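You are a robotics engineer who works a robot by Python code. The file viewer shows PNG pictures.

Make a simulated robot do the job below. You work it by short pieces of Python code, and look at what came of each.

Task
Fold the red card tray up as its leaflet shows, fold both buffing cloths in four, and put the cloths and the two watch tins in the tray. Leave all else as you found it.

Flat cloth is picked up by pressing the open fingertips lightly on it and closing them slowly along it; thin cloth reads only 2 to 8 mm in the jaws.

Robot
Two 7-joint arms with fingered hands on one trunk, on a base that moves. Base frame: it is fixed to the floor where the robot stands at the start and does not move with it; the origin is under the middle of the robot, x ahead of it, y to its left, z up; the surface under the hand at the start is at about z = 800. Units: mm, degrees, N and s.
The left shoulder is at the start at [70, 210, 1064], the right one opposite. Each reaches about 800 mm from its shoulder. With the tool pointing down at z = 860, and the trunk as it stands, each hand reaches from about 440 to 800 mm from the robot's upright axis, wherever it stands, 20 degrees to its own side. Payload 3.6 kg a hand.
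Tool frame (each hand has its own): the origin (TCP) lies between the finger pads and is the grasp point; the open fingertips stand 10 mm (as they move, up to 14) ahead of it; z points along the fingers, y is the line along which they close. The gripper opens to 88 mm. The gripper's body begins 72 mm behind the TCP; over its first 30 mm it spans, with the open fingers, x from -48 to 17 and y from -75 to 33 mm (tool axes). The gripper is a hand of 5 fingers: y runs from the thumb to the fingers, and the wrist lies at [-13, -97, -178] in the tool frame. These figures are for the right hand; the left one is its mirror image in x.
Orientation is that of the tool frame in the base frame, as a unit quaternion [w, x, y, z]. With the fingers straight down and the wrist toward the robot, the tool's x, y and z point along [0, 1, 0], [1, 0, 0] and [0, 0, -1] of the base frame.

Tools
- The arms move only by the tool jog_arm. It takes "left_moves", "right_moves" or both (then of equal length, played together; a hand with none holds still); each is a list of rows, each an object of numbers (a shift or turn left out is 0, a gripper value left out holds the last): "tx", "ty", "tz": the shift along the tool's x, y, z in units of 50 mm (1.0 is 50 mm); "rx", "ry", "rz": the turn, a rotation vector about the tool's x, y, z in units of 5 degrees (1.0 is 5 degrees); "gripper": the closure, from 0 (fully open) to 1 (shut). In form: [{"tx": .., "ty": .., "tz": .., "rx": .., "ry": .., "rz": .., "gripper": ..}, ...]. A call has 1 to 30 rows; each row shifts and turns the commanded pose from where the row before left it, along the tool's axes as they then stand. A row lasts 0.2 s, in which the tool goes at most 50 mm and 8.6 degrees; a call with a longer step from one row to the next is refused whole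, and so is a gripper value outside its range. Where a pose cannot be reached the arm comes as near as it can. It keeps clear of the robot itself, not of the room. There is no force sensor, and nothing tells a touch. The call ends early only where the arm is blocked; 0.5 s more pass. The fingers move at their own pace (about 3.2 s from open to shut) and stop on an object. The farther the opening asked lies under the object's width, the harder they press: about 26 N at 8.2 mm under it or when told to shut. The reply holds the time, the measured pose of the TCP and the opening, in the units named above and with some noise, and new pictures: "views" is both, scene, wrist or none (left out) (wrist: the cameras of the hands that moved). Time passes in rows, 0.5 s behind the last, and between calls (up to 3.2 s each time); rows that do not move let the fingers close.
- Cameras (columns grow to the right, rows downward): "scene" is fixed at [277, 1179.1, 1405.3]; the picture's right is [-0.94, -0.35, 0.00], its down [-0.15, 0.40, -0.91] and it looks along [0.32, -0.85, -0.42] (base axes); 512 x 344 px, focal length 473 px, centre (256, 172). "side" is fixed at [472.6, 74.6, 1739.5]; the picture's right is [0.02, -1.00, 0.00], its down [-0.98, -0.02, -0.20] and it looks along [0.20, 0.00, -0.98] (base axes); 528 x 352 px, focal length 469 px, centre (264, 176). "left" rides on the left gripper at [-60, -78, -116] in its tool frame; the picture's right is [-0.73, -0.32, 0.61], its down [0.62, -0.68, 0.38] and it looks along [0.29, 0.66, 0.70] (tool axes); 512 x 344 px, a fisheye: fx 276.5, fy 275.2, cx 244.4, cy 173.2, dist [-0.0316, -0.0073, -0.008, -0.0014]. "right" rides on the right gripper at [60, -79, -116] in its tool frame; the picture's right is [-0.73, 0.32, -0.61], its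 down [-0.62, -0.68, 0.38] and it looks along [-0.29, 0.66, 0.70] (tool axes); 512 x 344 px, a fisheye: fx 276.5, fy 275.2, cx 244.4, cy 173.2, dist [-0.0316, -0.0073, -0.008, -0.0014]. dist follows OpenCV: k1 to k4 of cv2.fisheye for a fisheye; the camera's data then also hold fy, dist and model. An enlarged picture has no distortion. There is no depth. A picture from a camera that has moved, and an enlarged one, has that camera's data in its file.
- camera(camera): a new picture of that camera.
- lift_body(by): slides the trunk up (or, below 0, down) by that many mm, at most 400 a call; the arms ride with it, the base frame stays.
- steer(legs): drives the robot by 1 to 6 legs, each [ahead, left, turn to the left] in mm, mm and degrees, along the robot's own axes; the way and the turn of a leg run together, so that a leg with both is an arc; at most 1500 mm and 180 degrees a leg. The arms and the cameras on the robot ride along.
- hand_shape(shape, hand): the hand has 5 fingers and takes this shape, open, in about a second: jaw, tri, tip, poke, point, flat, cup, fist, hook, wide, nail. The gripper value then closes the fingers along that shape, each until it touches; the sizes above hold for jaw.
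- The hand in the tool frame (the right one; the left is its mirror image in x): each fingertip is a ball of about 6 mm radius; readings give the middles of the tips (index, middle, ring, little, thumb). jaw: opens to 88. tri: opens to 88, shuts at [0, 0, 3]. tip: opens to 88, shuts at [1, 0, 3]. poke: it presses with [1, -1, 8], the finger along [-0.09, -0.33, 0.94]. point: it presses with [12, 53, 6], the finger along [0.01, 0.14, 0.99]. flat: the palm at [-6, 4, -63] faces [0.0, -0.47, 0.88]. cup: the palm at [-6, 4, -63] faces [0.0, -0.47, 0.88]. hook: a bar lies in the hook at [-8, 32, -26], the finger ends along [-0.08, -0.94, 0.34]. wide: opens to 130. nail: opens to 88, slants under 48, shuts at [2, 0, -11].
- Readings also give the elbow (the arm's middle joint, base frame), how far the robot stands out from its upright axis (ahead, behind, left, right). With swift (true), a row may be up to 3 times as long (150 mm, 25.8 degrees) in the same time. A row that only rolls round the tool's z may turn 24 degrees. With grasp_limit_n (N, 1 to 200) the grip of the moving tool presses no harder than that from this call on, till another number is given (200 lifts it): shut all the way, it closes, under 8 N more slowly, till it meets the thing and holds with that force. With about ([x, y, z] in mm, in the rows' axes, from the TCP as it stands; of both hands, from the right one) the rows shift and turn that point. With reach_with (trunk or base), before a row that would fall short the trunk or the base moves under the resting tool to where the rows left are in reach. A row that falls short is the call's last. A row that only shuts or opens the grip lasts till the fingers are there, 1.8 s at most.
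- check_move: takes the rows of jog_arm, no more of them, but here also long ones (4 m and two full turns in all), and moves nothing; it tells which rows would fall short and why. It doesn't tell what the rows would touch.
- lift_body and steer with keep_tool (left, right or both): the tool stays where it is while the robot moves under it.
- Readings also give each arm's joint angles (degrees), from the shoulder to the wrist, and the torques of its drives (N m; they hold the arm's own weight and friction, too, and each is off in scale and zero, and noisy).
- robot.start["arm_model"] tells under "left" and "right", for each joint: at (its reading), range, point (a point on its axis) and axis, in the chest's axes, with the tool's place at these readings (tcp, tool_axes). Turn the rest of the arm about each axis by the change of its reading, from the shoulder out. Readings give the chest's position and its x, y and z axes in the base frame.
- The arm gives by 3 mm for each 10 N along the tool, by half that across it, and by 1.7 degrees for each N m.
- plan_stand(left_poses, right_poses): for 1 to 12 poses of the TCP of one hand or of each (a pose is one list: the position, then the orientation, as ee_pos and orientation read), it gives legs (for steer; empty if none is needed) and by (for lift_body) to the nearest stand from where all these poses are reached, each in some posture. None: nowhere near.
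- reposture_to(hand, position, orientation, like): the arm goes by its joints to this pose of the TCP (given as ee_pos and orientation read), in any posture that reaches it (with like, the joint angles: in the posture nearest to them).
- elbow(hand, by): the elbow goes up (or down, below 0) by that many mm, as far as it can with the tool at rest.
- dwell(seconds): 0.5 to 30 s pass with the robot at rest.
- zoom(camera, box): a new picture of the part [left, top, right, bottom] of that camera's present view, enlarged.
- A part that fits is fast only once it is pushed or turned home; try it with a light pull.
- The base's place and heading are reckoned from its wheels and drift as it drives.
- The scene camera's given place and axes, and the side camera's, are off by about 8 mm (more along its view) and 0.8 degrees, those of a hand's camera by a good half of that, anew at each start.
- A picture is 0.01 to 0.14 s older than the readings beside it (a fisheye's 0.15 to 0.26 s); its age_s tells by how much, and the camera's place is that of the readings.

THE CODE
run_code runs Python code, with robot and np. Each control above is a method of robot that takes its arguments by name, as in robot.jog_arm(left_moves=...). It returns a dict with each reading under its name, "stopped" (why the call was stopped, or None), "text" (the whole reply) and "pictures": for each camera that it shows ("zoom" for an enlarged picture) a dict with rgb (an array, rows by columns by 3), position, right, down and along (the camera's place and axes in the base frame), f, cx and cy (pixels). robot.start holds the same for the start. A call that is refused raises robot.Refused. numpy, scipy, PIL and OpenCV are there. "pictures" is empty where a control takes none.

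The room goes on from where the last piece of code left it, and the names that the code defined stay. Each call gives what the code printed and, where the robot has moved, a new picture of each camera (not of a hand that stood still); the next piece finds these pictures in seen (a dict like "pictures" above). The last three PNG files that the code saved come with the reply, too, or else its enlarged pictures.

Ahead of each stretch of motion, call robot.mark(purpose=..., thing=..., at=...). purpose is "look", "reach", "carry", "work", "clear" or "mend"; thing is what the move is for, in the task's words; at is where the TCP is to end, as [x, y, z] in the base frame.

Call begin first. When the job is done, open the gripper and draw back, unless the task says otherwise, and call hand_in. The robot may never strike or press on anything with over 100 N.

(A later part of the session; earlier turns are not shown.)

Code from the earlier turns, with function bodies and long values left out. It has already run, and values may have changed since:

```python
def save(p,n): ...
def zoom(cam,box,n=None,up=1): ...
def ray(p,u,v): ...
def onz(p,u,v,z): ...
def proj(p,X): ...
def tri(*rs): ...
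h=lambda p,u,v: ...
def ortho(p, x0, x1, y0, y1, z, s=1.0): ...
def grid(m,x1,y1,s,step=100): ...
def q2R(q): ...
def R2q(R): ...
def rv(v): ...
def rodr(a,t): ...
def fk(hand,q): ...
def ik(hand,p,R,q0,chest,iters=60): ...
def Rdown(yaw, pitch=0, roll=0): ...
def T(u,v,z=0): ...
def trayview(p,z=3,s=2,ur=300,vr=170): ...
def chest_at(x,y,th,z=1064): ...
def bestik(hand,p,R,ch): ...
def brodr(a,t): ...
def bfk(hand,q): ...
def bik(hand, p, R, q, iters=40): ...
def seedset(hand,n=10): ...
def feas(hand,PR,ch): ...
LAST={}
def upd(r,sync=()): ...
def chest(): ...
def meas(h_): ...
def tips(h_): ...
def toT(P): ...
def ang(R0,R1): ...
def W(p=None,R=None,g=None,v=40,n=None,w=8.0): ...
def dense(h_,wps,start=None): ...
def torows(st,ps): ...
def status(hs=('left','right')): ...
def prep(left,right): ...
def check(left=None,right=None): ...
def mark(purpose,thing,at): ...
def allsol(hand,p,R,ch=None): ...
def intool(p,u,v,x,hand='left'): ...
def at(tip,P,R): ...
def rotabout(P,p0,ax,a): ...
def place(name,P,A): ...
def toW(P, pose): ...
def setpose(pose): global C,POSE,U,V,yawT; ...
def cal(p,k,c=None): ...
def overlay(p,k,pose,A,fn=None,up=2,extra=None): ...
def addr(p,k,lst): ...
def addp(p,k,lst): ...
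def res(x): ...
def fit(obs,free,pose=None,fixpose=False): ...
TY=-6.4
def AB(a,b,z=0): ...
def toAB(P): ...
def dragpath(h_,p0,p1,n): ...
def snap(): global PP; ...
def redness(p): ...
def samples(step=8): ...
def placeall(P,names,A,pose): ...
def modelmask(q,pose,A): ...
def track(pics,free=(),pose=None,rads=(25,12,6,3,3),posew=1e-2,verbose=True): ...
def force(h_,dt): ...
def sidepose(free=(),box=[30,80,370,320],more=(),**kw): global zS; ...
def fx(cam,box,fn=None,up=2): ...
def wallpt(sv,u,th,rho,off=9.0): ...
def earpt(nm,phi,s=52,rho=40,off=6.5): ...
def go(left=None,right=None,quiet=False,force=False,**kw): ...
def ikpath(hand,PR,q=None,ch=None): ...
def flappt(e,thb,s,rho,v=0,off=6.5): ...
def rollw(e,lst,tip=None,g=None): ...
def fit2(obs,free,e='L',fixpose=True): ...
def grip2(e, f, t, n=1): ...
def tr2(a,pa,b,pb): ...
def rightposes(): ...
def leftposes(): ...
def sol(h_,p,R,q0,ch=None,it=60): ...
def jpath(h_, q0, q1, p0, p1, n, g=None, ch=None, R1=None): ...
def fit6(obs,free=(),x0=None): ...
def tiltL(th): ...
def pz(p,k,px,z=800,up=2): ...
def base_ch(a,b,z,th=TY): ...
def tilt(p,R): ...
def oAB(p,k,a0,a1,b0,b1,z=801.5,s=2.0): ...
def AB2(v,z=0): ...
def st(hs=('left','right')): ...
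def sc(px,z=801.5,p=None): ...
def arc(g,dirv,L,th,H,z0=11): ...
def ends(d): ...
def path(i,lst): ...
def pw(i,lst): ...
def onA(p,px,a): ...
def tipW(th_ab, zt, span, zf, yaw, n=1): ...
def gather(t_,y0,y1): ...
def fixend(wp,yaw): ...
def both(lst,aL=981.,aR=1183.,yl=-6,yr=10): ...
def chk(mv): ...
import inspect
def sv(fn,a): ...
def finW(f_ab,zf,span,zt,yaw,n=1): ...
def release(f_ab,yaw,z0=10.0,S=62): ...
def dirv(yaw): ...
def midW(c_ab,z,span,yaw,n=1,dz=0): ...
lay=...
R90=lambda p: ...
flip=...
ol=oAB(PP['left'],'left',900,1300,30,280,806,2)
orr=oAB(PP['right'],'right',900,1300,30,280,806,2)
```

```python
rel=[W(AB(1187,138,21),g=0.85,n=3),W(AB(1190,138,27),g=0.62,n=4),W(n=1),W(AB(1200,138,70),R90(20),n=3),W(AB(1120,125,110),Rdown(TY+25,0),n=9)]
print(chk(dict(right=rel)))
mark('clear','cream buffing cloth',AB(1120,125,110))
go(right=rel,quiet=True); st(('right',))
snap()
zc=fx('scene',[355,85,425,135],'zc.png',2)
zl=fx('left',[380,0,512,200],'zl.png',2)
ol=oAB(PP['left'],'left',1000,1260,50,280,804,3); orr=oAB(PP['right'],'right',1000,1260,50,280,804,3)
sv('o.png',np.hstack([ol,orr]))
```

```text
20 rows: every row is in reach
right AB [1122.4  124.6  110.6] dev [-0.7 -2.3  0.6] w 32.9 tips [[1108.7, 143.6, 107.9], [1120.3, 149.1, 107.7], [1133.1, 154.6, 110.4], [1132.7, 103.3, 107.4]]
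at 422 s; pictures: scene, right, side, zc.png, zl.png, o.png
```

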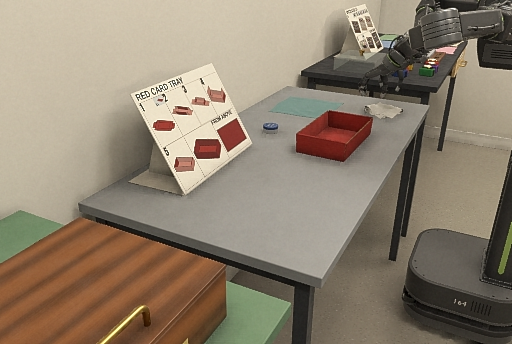

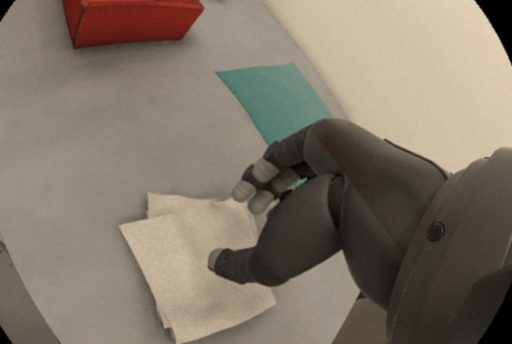

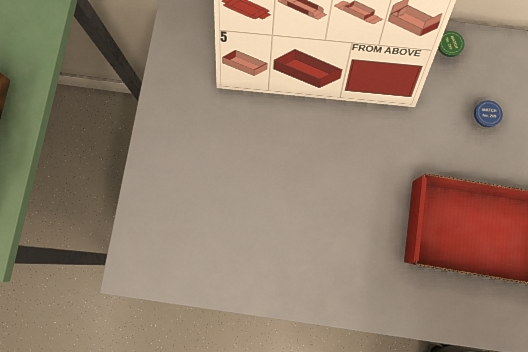

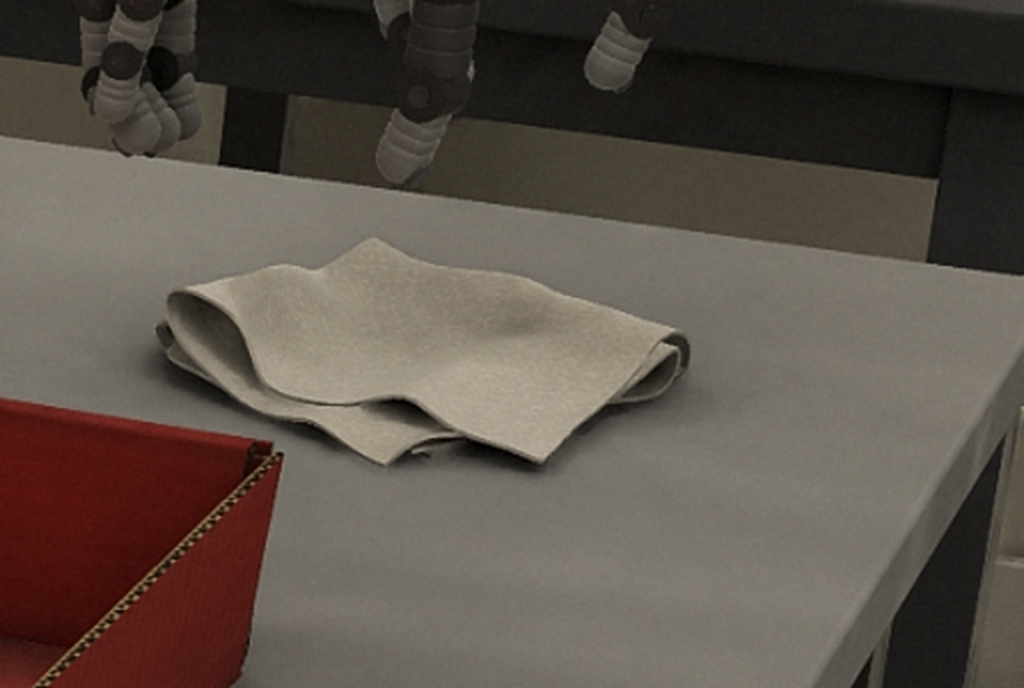

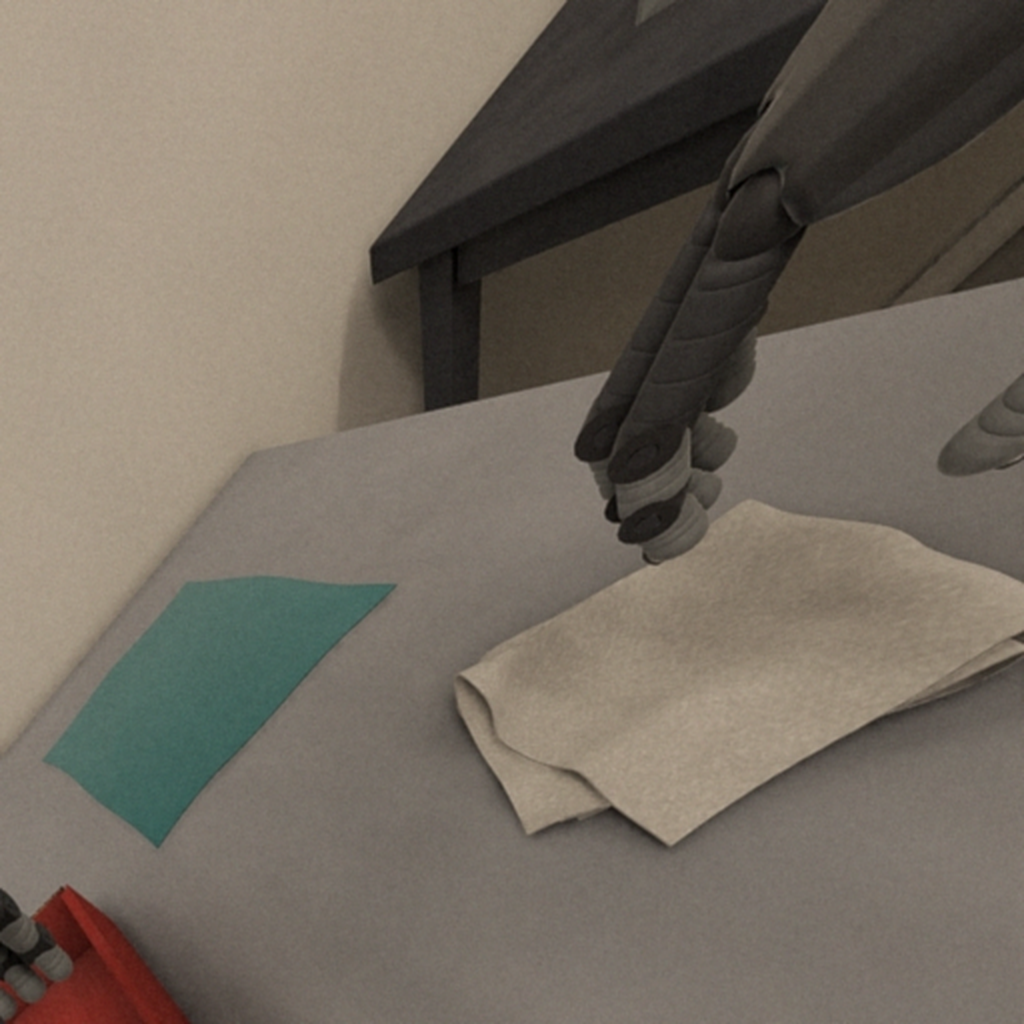

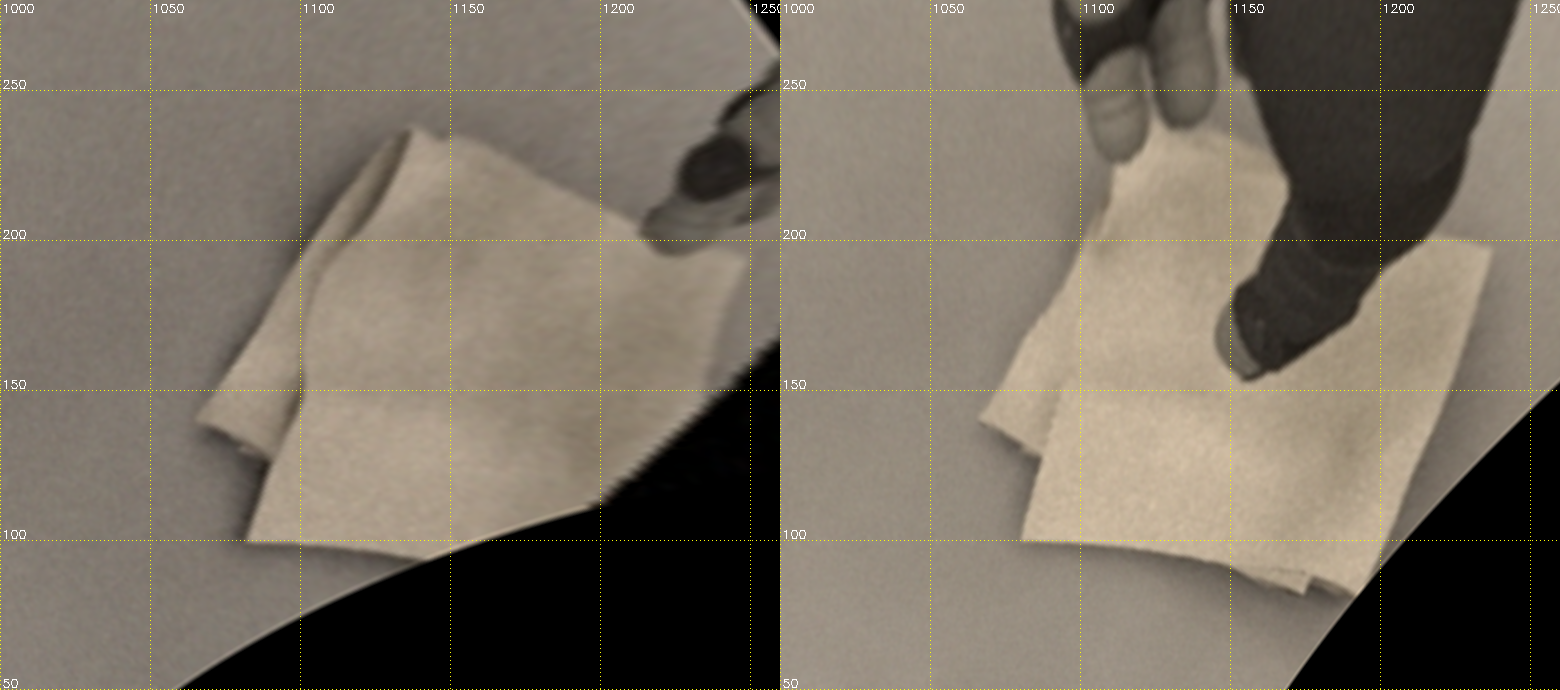

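```python
for nm,p1,p2 in [('loop top',(466,678),(190,289)),('apex',(455,690),(167,310)),('slope',(490,712),(238,330)),('low',(505,748),(275,392)),('hump',(578,772),(400,399)),('top corner',(672,845),(541,461)),('inner corner',(528,834),(386,464)),('folded corner',(748,502),(373,238))]:
    X,e=tr2((zl,'left'),p1,(zc,'scene'),p2); print(nm,toAB(X).round(0),np.round(e[0],1))
zr=fx('right',[100,160,300,344],'zr.png',2)
def trL(p1,p2): 
    X,e=tr2((zl,'left'),p1,(zr,'right'),p2); return toAB(X).round(1),round(e[0],1)
```

```text
loop top [1117.  217.   28.] 2.2
apex [1115.  222.   21.] 3.0
slope [1108.  198.   20.] 3.5
low [1102.  184.    5.] 3.0
hump [1096.  147.   11.] 2.2
top corner [1082.  102.    4.] 2.2
inner corner [1067.  143.    1.] 1.8
folded corner [1231.  189.   18.] 2.9
at 422 s; pictures: zr.png
```

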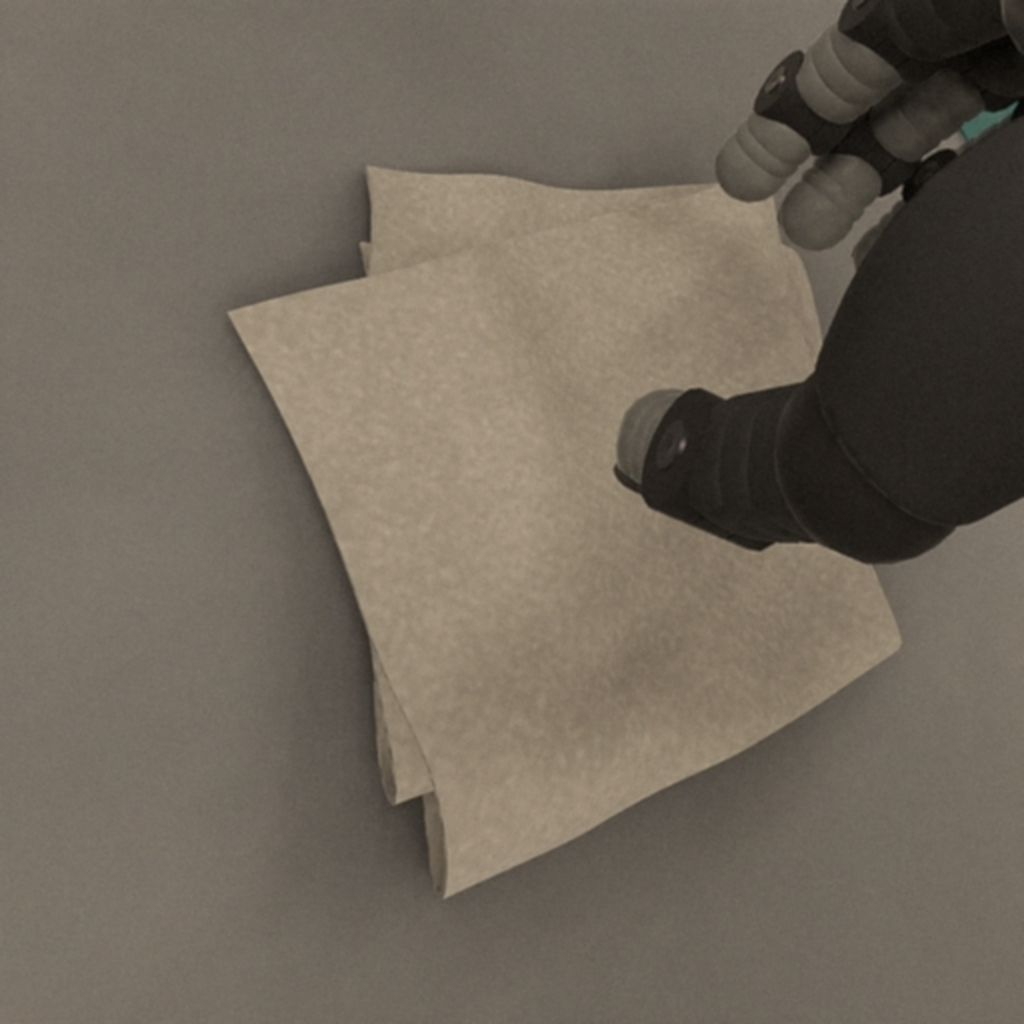

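```python
Rs=Rdown(TY-8,-15,0)
idx=np.array([5,22,2.8])
def sw(a,b,z,n): return W(at(idx,AB(a,b,z),Rs),Rs,n=n)
stroke=[sw(1121,176,34,6),sw(1121,182,17.5,2),sw(1123,200,18,3),sw(1124,216,19,3)]
print(chk(dict(right=stroke)))
mark('work','cream buffing cloth',stroke[-1]['p'])
go(right=stroke,quiet=True); st(('right',))
snap()
zc=fx('scene',[355,85,425,135],'zc.png',2)
zl=fx('left',[380,0,512,200],'zl.png',2)
ol=oAB(PP['left'],'left',1000,1260,50,280,804,3); orr=oAB(PP['right'],'right',1000,1260,50,280,804,3)
sv('o.png',np.hstack([ol,orr]))
```

```text
14 rows: every row is in reach
right AB [1128.   194.    27.9] dev [-1.1 -1.8  0.5] w 32.9 tips [[1126.5, 216.0, 19.4], [1139.2, 214.3, 19.2], [1153.2, 212.7, 21.9], [1125.2, 170.6, 30.9]]
at 425 s; pictures: scene, right, side, zc.png, zl.png, o.png
```

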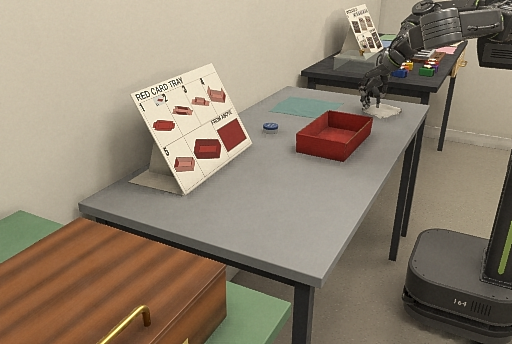

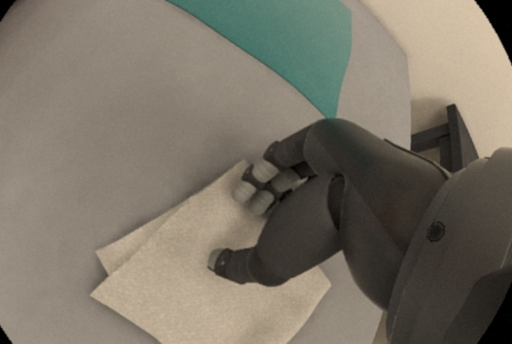

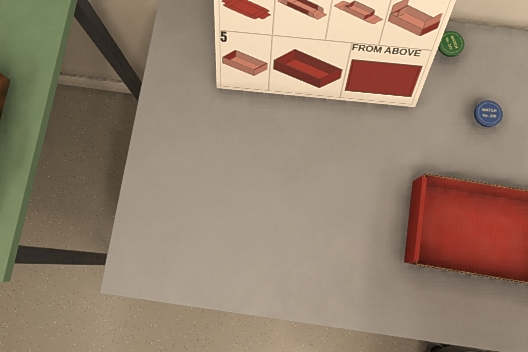

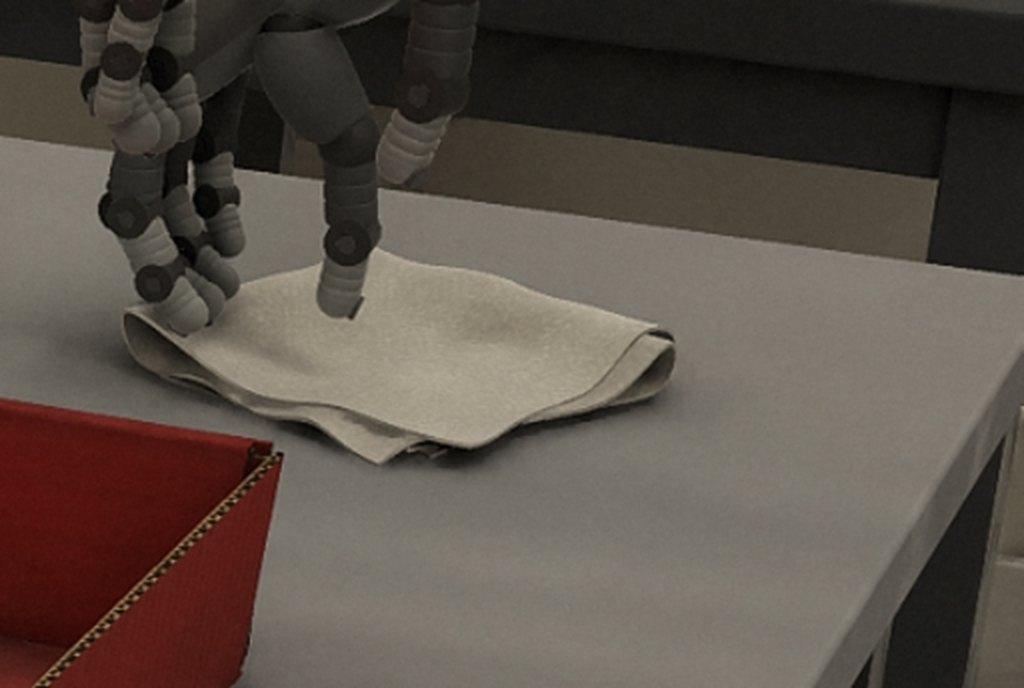

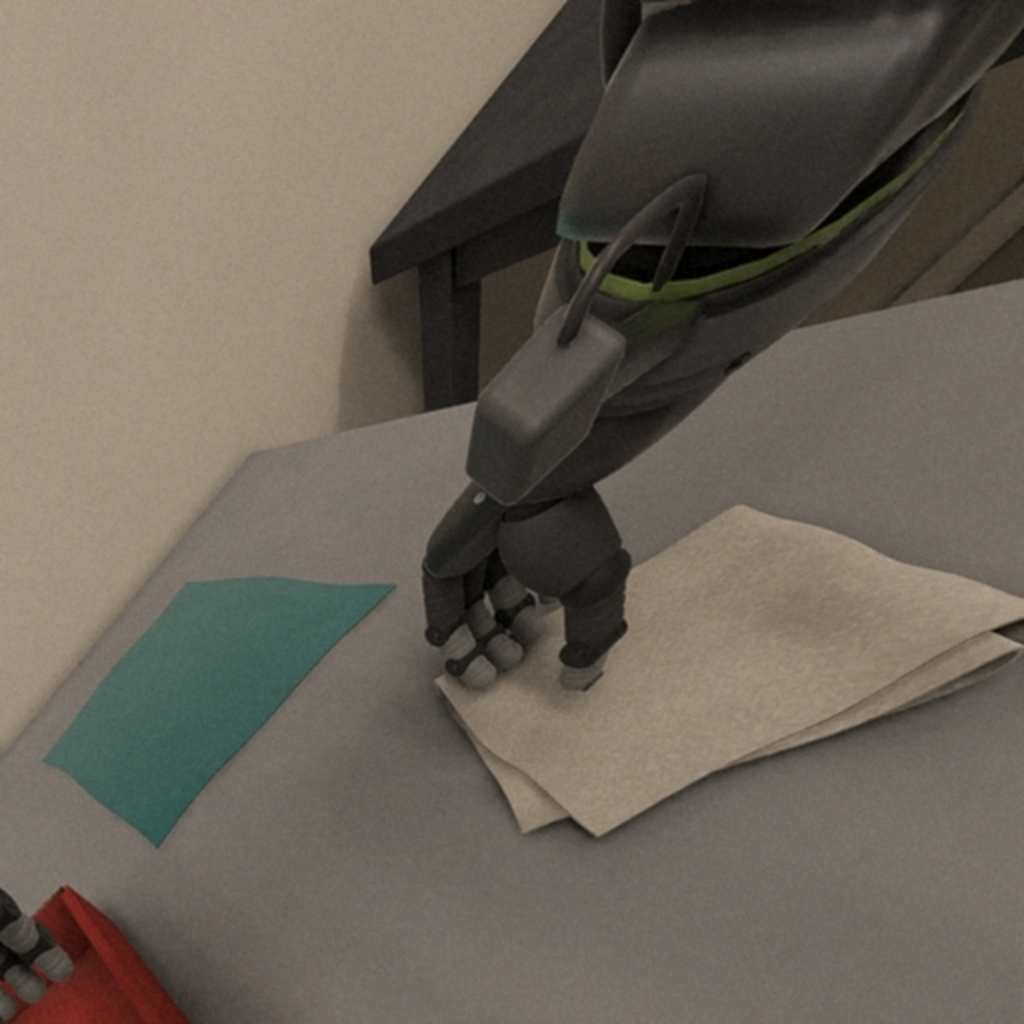

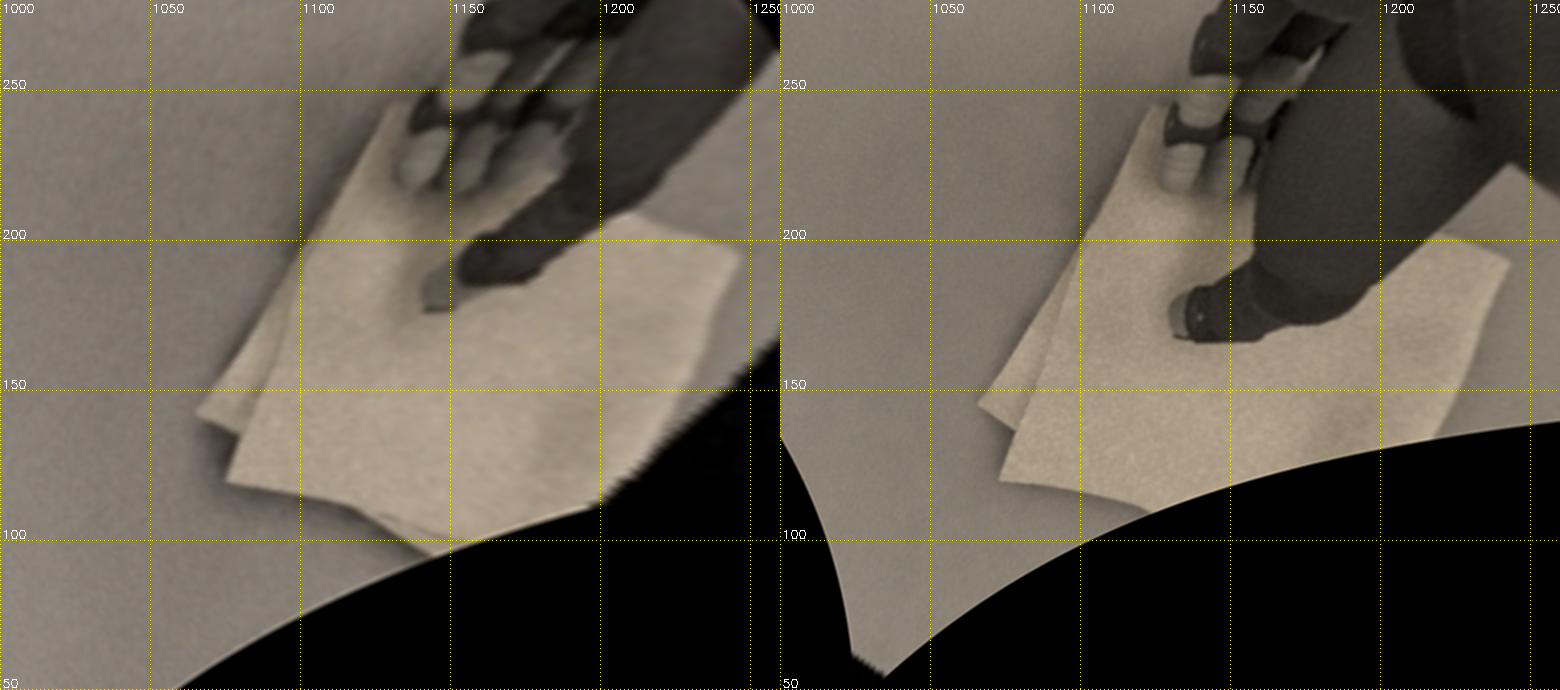

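```python
mark('work','cream buffing cloth',sw(1124,229,19,1)['p'])
go(right=[sw(1124,229,18.5,3),W(n=1),sw(1124,229,45,2),W(AB(1150,215,130),Rdown(TY+5,0),g=0.2,n=4)],quiet=True); st(('right',))
snap()
zc=fx('scene',[355,85,425,135],'zc.png',2)
ol=oAB(PP['left'],'left',1000,1260,50,280,804,3); orr=oAB(PP['right'],'right',1000,1260,50,280,804,3)
sv('o.png',np.hstack([ol,orr]))
print([k for k in LAST.keys()])
print(LAST.get('base'),LAST.get('chest_position'))
```

```text
right AB [1151.7  214.7  130.8] dev [-0.5 -1.7  0.8] w 71.3 tips [[1143.0, 255.1, 127.3], [1157.0, 256.2, 128.6], [1171.2, 257.0, 130.7], [1156.0, 172.9, 128.3]]
['stopped', 'text', 'clock', 'left_ee_pos', 'left_orientation', 'left_grip_width', 'left_shape', 'left_fingertips', 'left_joint angles', 'left_joint torques', 'left_elbow', 'right_ee_pos', 'right_orientation', 'right_grip_width', 'right_shape', 'right_fingertips', 'right_joint angles', 'right_joint torques', 'right_elbow', 'trunk travel left (down, up)', 'robot x, y, heading', 'stands out', 'chest position', 'chest axes', 'arm_model', "left joints allow a turn about the tool's z of", "right joints allow a turn about the tool's z of", 'right hand out of reach, approached as far as the arm can']
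None None
at 428 s; pictures: scene, right, side, zc.png, o.png
```

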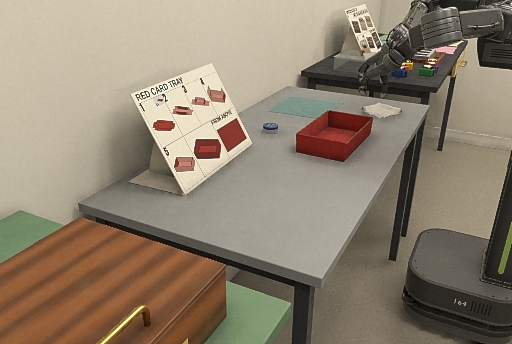

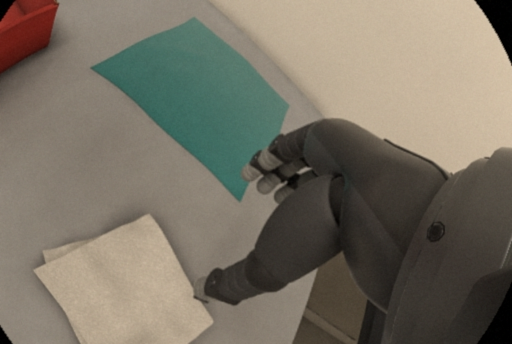

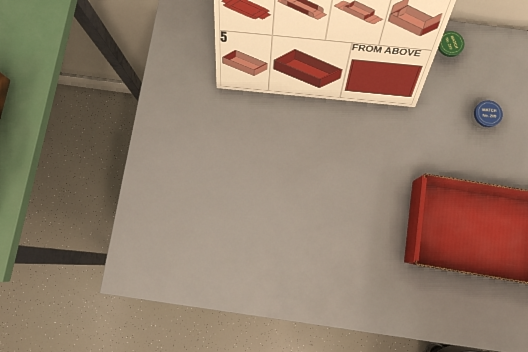

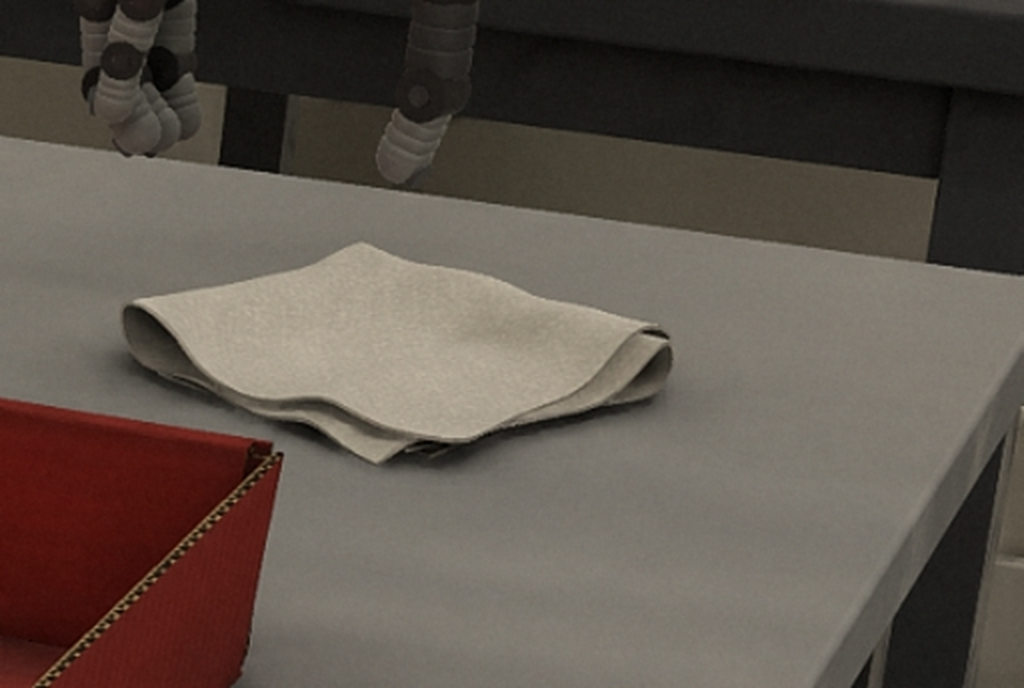

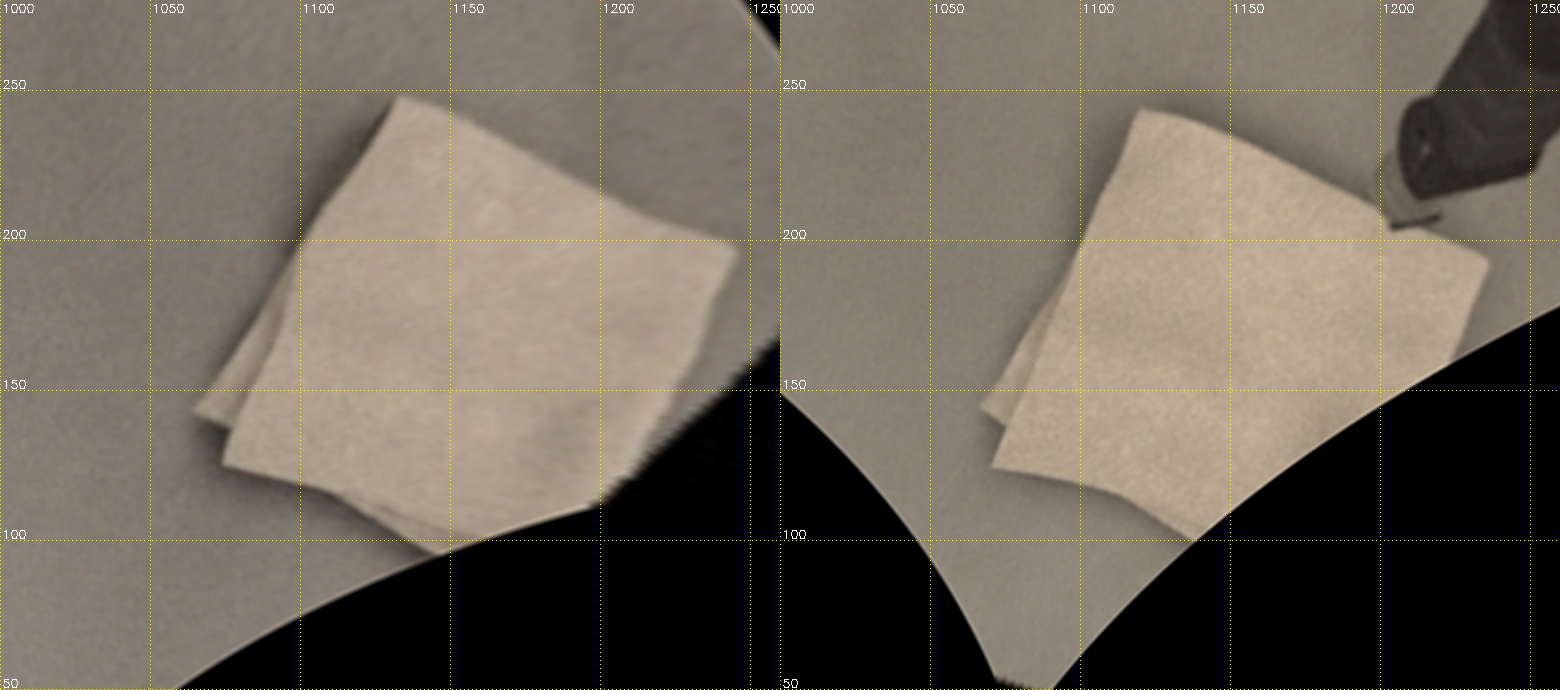

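```python
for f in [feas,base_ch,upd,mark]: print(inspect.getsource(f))
print(LAST['robot x, y, heading'],LAST['stands out'],LAST['chest position'],LAST['trunk travel left (down, up)'])
PL=[(AB(975,446,9),Rdown(TY-3,1)),(AB(975,446,135),Rdown(TY-3,10)),(AB(975,460,135),Rdown(TY-3,30)),(AB(975,300,22),Rdown(TY-3,35))]
PR_=[(AB(1155,456,9),Rdown(TY+8,1)),(AB(1155,456,135),Rdown(TY+8,10)),(AB(1155,470,135),Rdown(TY+8,30)),(AB(1155,300,22),Rdown(TY+8,35)),(AB(1065,345,9),Rdown(TY+90,0)),(AB(1065,345,135),Rdown(TY+90,0)),(AB(1190,345,23),Rdown(TY+90,35)),(AB(970,345,25),Rdown(TY+90,-28))]
for bs in [(1078,-250,1217),(1035,-200,1217),(1035,-200,1170)]:
    ch=base_ch(*bs)
    print(bs,[feas('left',p,ch) for p in PL],[feas('right',p,ch) for p in PR_])
```

```text
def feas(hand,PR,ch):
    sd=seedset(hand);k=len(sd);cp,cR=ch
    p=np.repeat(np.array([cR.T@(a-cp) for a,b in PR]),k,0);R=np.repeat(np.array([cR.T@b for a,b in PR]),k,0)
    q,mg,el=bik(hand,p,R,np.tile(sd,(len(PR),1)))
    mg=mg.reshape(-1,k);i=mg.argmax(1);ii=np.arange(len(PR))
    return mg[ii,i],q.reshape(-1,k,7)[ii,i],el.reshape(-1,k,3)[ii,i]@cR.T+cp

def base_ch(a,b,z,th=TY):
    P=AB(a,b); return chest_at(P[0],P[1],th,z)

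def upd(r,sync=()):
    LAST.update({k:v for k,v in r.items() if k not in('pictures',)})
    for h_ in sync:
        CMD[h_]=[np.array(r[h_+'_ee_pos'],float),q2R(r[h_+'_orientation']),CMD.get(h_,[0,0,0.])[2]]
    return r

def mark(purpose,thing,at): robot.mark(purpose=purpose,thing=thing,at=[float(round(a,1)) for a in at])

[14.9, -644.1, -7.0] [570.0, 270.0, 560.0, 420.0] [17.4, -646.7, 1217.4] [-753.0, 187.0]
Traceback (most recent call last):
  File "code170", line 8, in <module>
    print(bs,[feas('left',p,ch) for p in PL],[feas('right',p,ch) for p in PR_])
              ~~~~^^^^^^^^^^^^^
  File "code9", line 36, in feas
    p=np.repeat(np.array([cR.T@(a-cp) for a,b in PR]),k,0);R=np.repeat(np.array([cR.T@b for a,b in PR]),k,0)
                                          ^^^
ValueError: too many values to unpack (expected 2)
at 428 s; pictures: none, as the robot has not moved
```

```python
for bs in [(1078,-250,1217),(1035,-200,1217),(1035,-200,1170),(1035,-200,1120)]:
    ch=base_ch(*bs)
    print(bs,feas('left',PL,ch)[0].round(0),feas('right',PR_,ch)[0].round(0))
```

```text
(1078, -250, 1217) [33. 23. 35. 39.] [  27.   32.   28.   27.   19.   21.  -21. -109.]
(1035, -200, 1217) [29. 16. 27. 32.] [32. 24. 34. 33. 24. 25.  7. 12.]
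(1035, -200, 1170) [20. 16. 22. 31.] [34. 30. 27. 27. 24. 24. 11. 15.]
(1035, -200, 1120) [28. 19. 14. 23.] [35. 30. 20. 19. 25. 23. 14. 16.]
at 428 s; pictures: none, as the robot has not moved
```

```python
mark('reach','teal buffing cloth',AB(1155,456,60))
r=robot.steer(legs=[[88,43,0]]); upd(r,('left','right')); print(r['stopped'],r['robot x, y, heading'],toAB(np.r_[r['robot x, y, heading'][:2],800]).round(0))
st()
hov=dict(left=[midW((975,440),70,80,-3,8)],right=[midW((1155,450),70,80,8,8)])
print(chk(hov))
go(**hov,quiet=True); st()
snap()
ol=oAB(PP['left'],'left',900,1240,290,620,801,2.2); orr=oAB(PP['right'],'right',900,1240,290,620,801,2.2)
sv('o.png',np.hstack([ol,orr]))
```

```text
None [102.5, -611.0, -6.7] [1035. -204.    0.]
left AB [823.2 223.3 151.4] dev [0. 0. 0.] w 47.7 tips [[831.6, 252.5, 148.5], [816.1, 255.1, 149.0], [803.6, 256.3, 151.1], [820.8, 192.8, 150.0]]
right AB [1109.8  302.8  130.7] dev [0. 0. 0.] w 71.3 tips [[1101.1, 343.2, 127.2], [1115.0, 344.3, 128.5], [1129.2, 345.0, 130.6], [1114.0, 261.0, 128.2]]
8 rows: every row is in reach
left AB [976.2 440.   72.5] dev [-0.1 -1.2  0.3] w 66.7 tips [[983.4, 480.0, 70.2], [969.0, 479.1, 69.1], [955.4, 480.8, 72.6], [973.9, 398.4, 69.7]]
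right AB [1155.9  450.6   73. ] dev [ 0.5 -0.9  0.8] w 68.2 tips [[1146.0, 489.8, 71.0], [1159.7, 491.5, 70.9], [1173.1, 493.7, 73.4], [1161.1, 410.3, 69.1]]
at 432 s; pictures: scene, right, left, side, o.png
```

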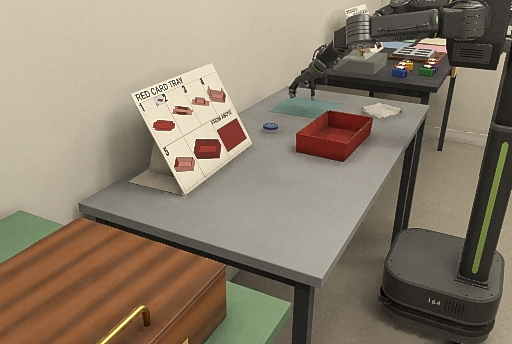

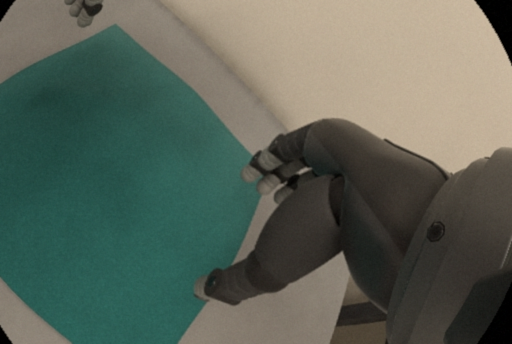

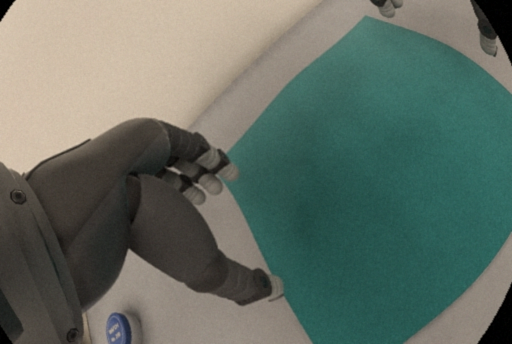

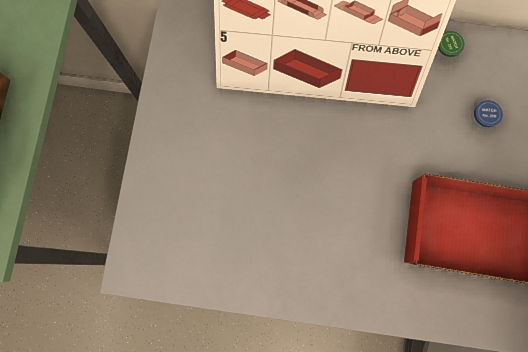

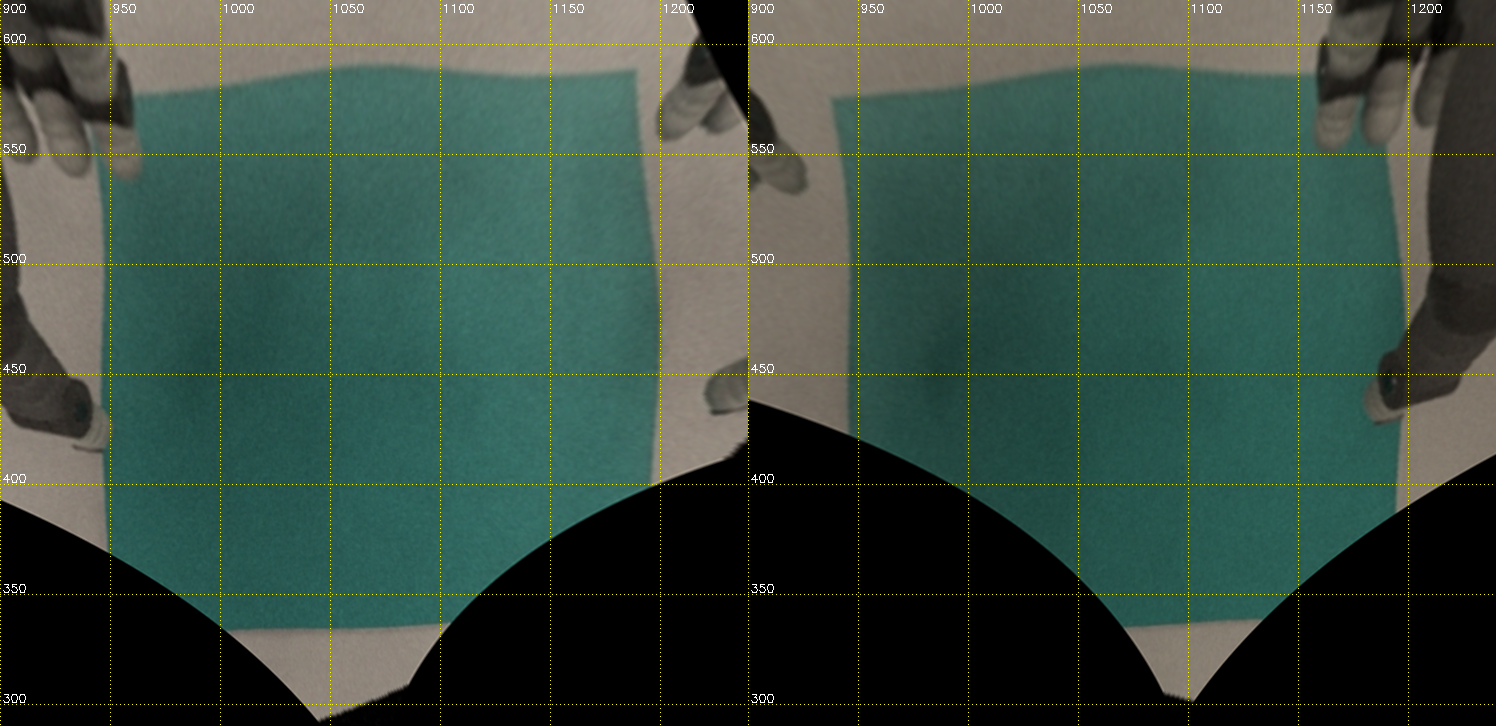

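```python
cl=np.array([980.,456.]); cr=np.array([1163.,464.5])
def ridge(c,yaw,S=78,z=6.2,dz=0,zend=9.0):
    return [midW(c,14,S,yaw,3,dz),midW(c,z,S,yaw,2,dz),midW(c,z,50,yaw,7,dz),midW(c,z+.5,20,yaw,7),W(AB(*c,zend),Rdown(TY+yaw,1),g=1.0,n=3),W(n=2)]
mv=dict(left=ridge(cl,-1),right=ridge(cr,6,dz=-0.5))
print(chk(mv))
mark('reach','teal buffing cloth',AB(*cr,9))
go(**mv,quiet=True); st()
snap()
zc=fx('scene',[265,70,355,130],'zc.png',2)
ol=oAB(PP['left'],'left',900,1240,290,620,801,2.2); orr=oAB(PP['right'],'right',900,1240,290,620,801,2.2)
sv('o.png',np.hstack([ol,orr]))
```

```text
24 rows: every row is in reach
left AB [980.6 456.2  10.7] dev [ 0.2 -0.6  1.7] w 6.8 tips [[989.1, 470.2, 8.0], [972.1, 463.4, 9.9], [958.2, 464.4, 10.8], [985.5, 462.1, 13.9]]
right AB [1164.   465.5   10.4] dev [ 0.9 -1.1  1.4] w 9.6 tips [[1150.9, 476.1, 6.8], [1172.4, 479.6, 7.2], [1186.1, 476.3, 10.0], [1158.2, 466.9, 12.5]]
at 438 s; pictures: scene, right, left, side, zc.png, o.png
```

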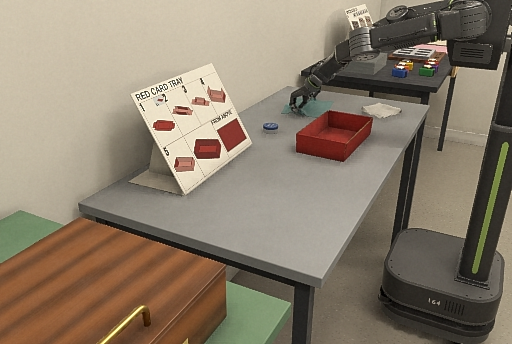

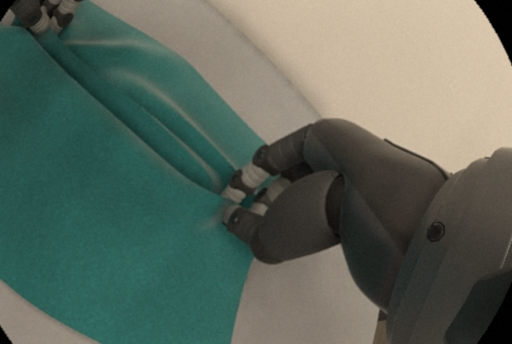

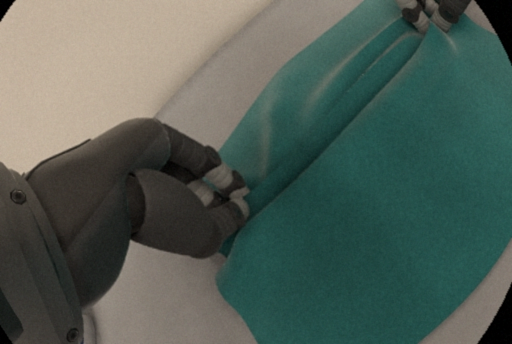

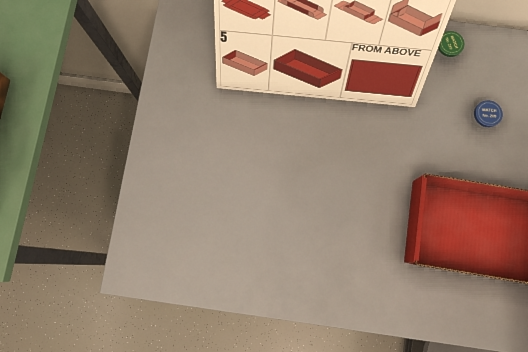

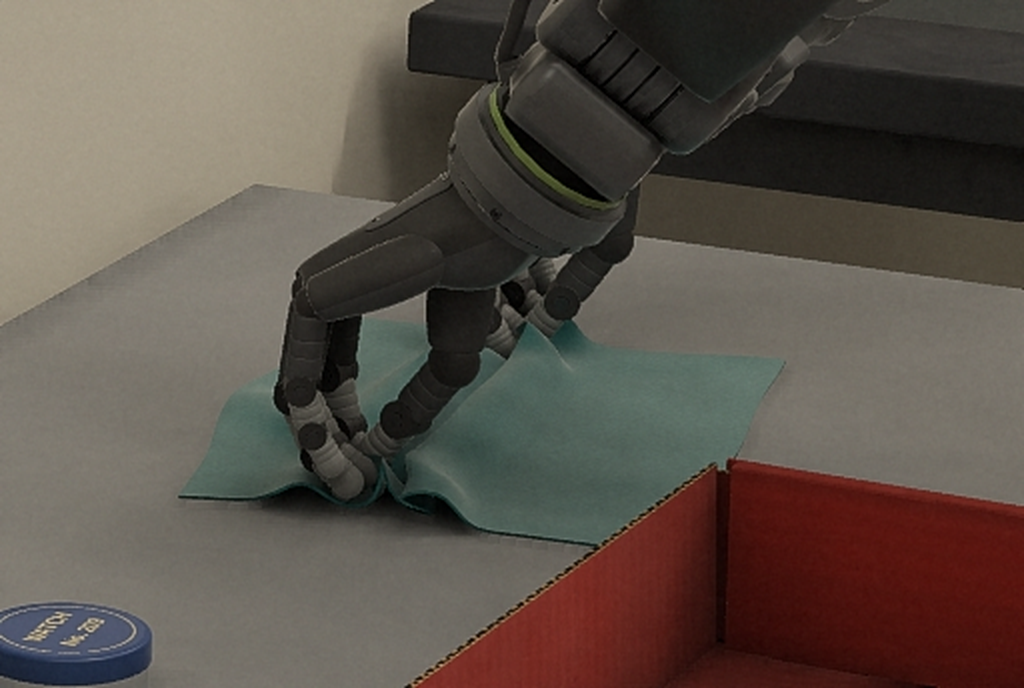

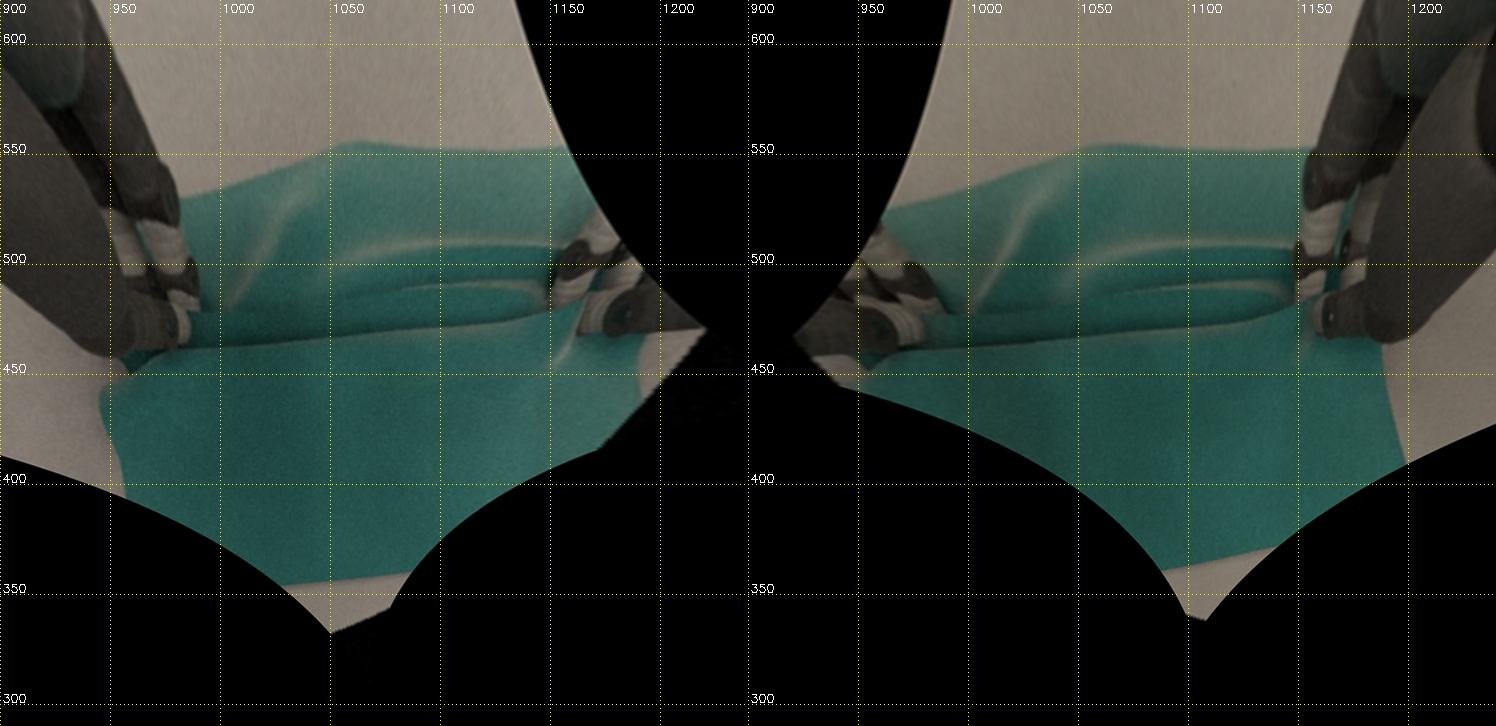

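```python
zl=fx('left',[180,140,320,300],'zl.png',2)
zr=fx('right',[150,130,300,280],'zr.png',2)
zc=fx('scene',[280,95,325,125],'zc.png',2)
```

```text
at 438 s; pictures: zl.png, zr.png, zc.png
```

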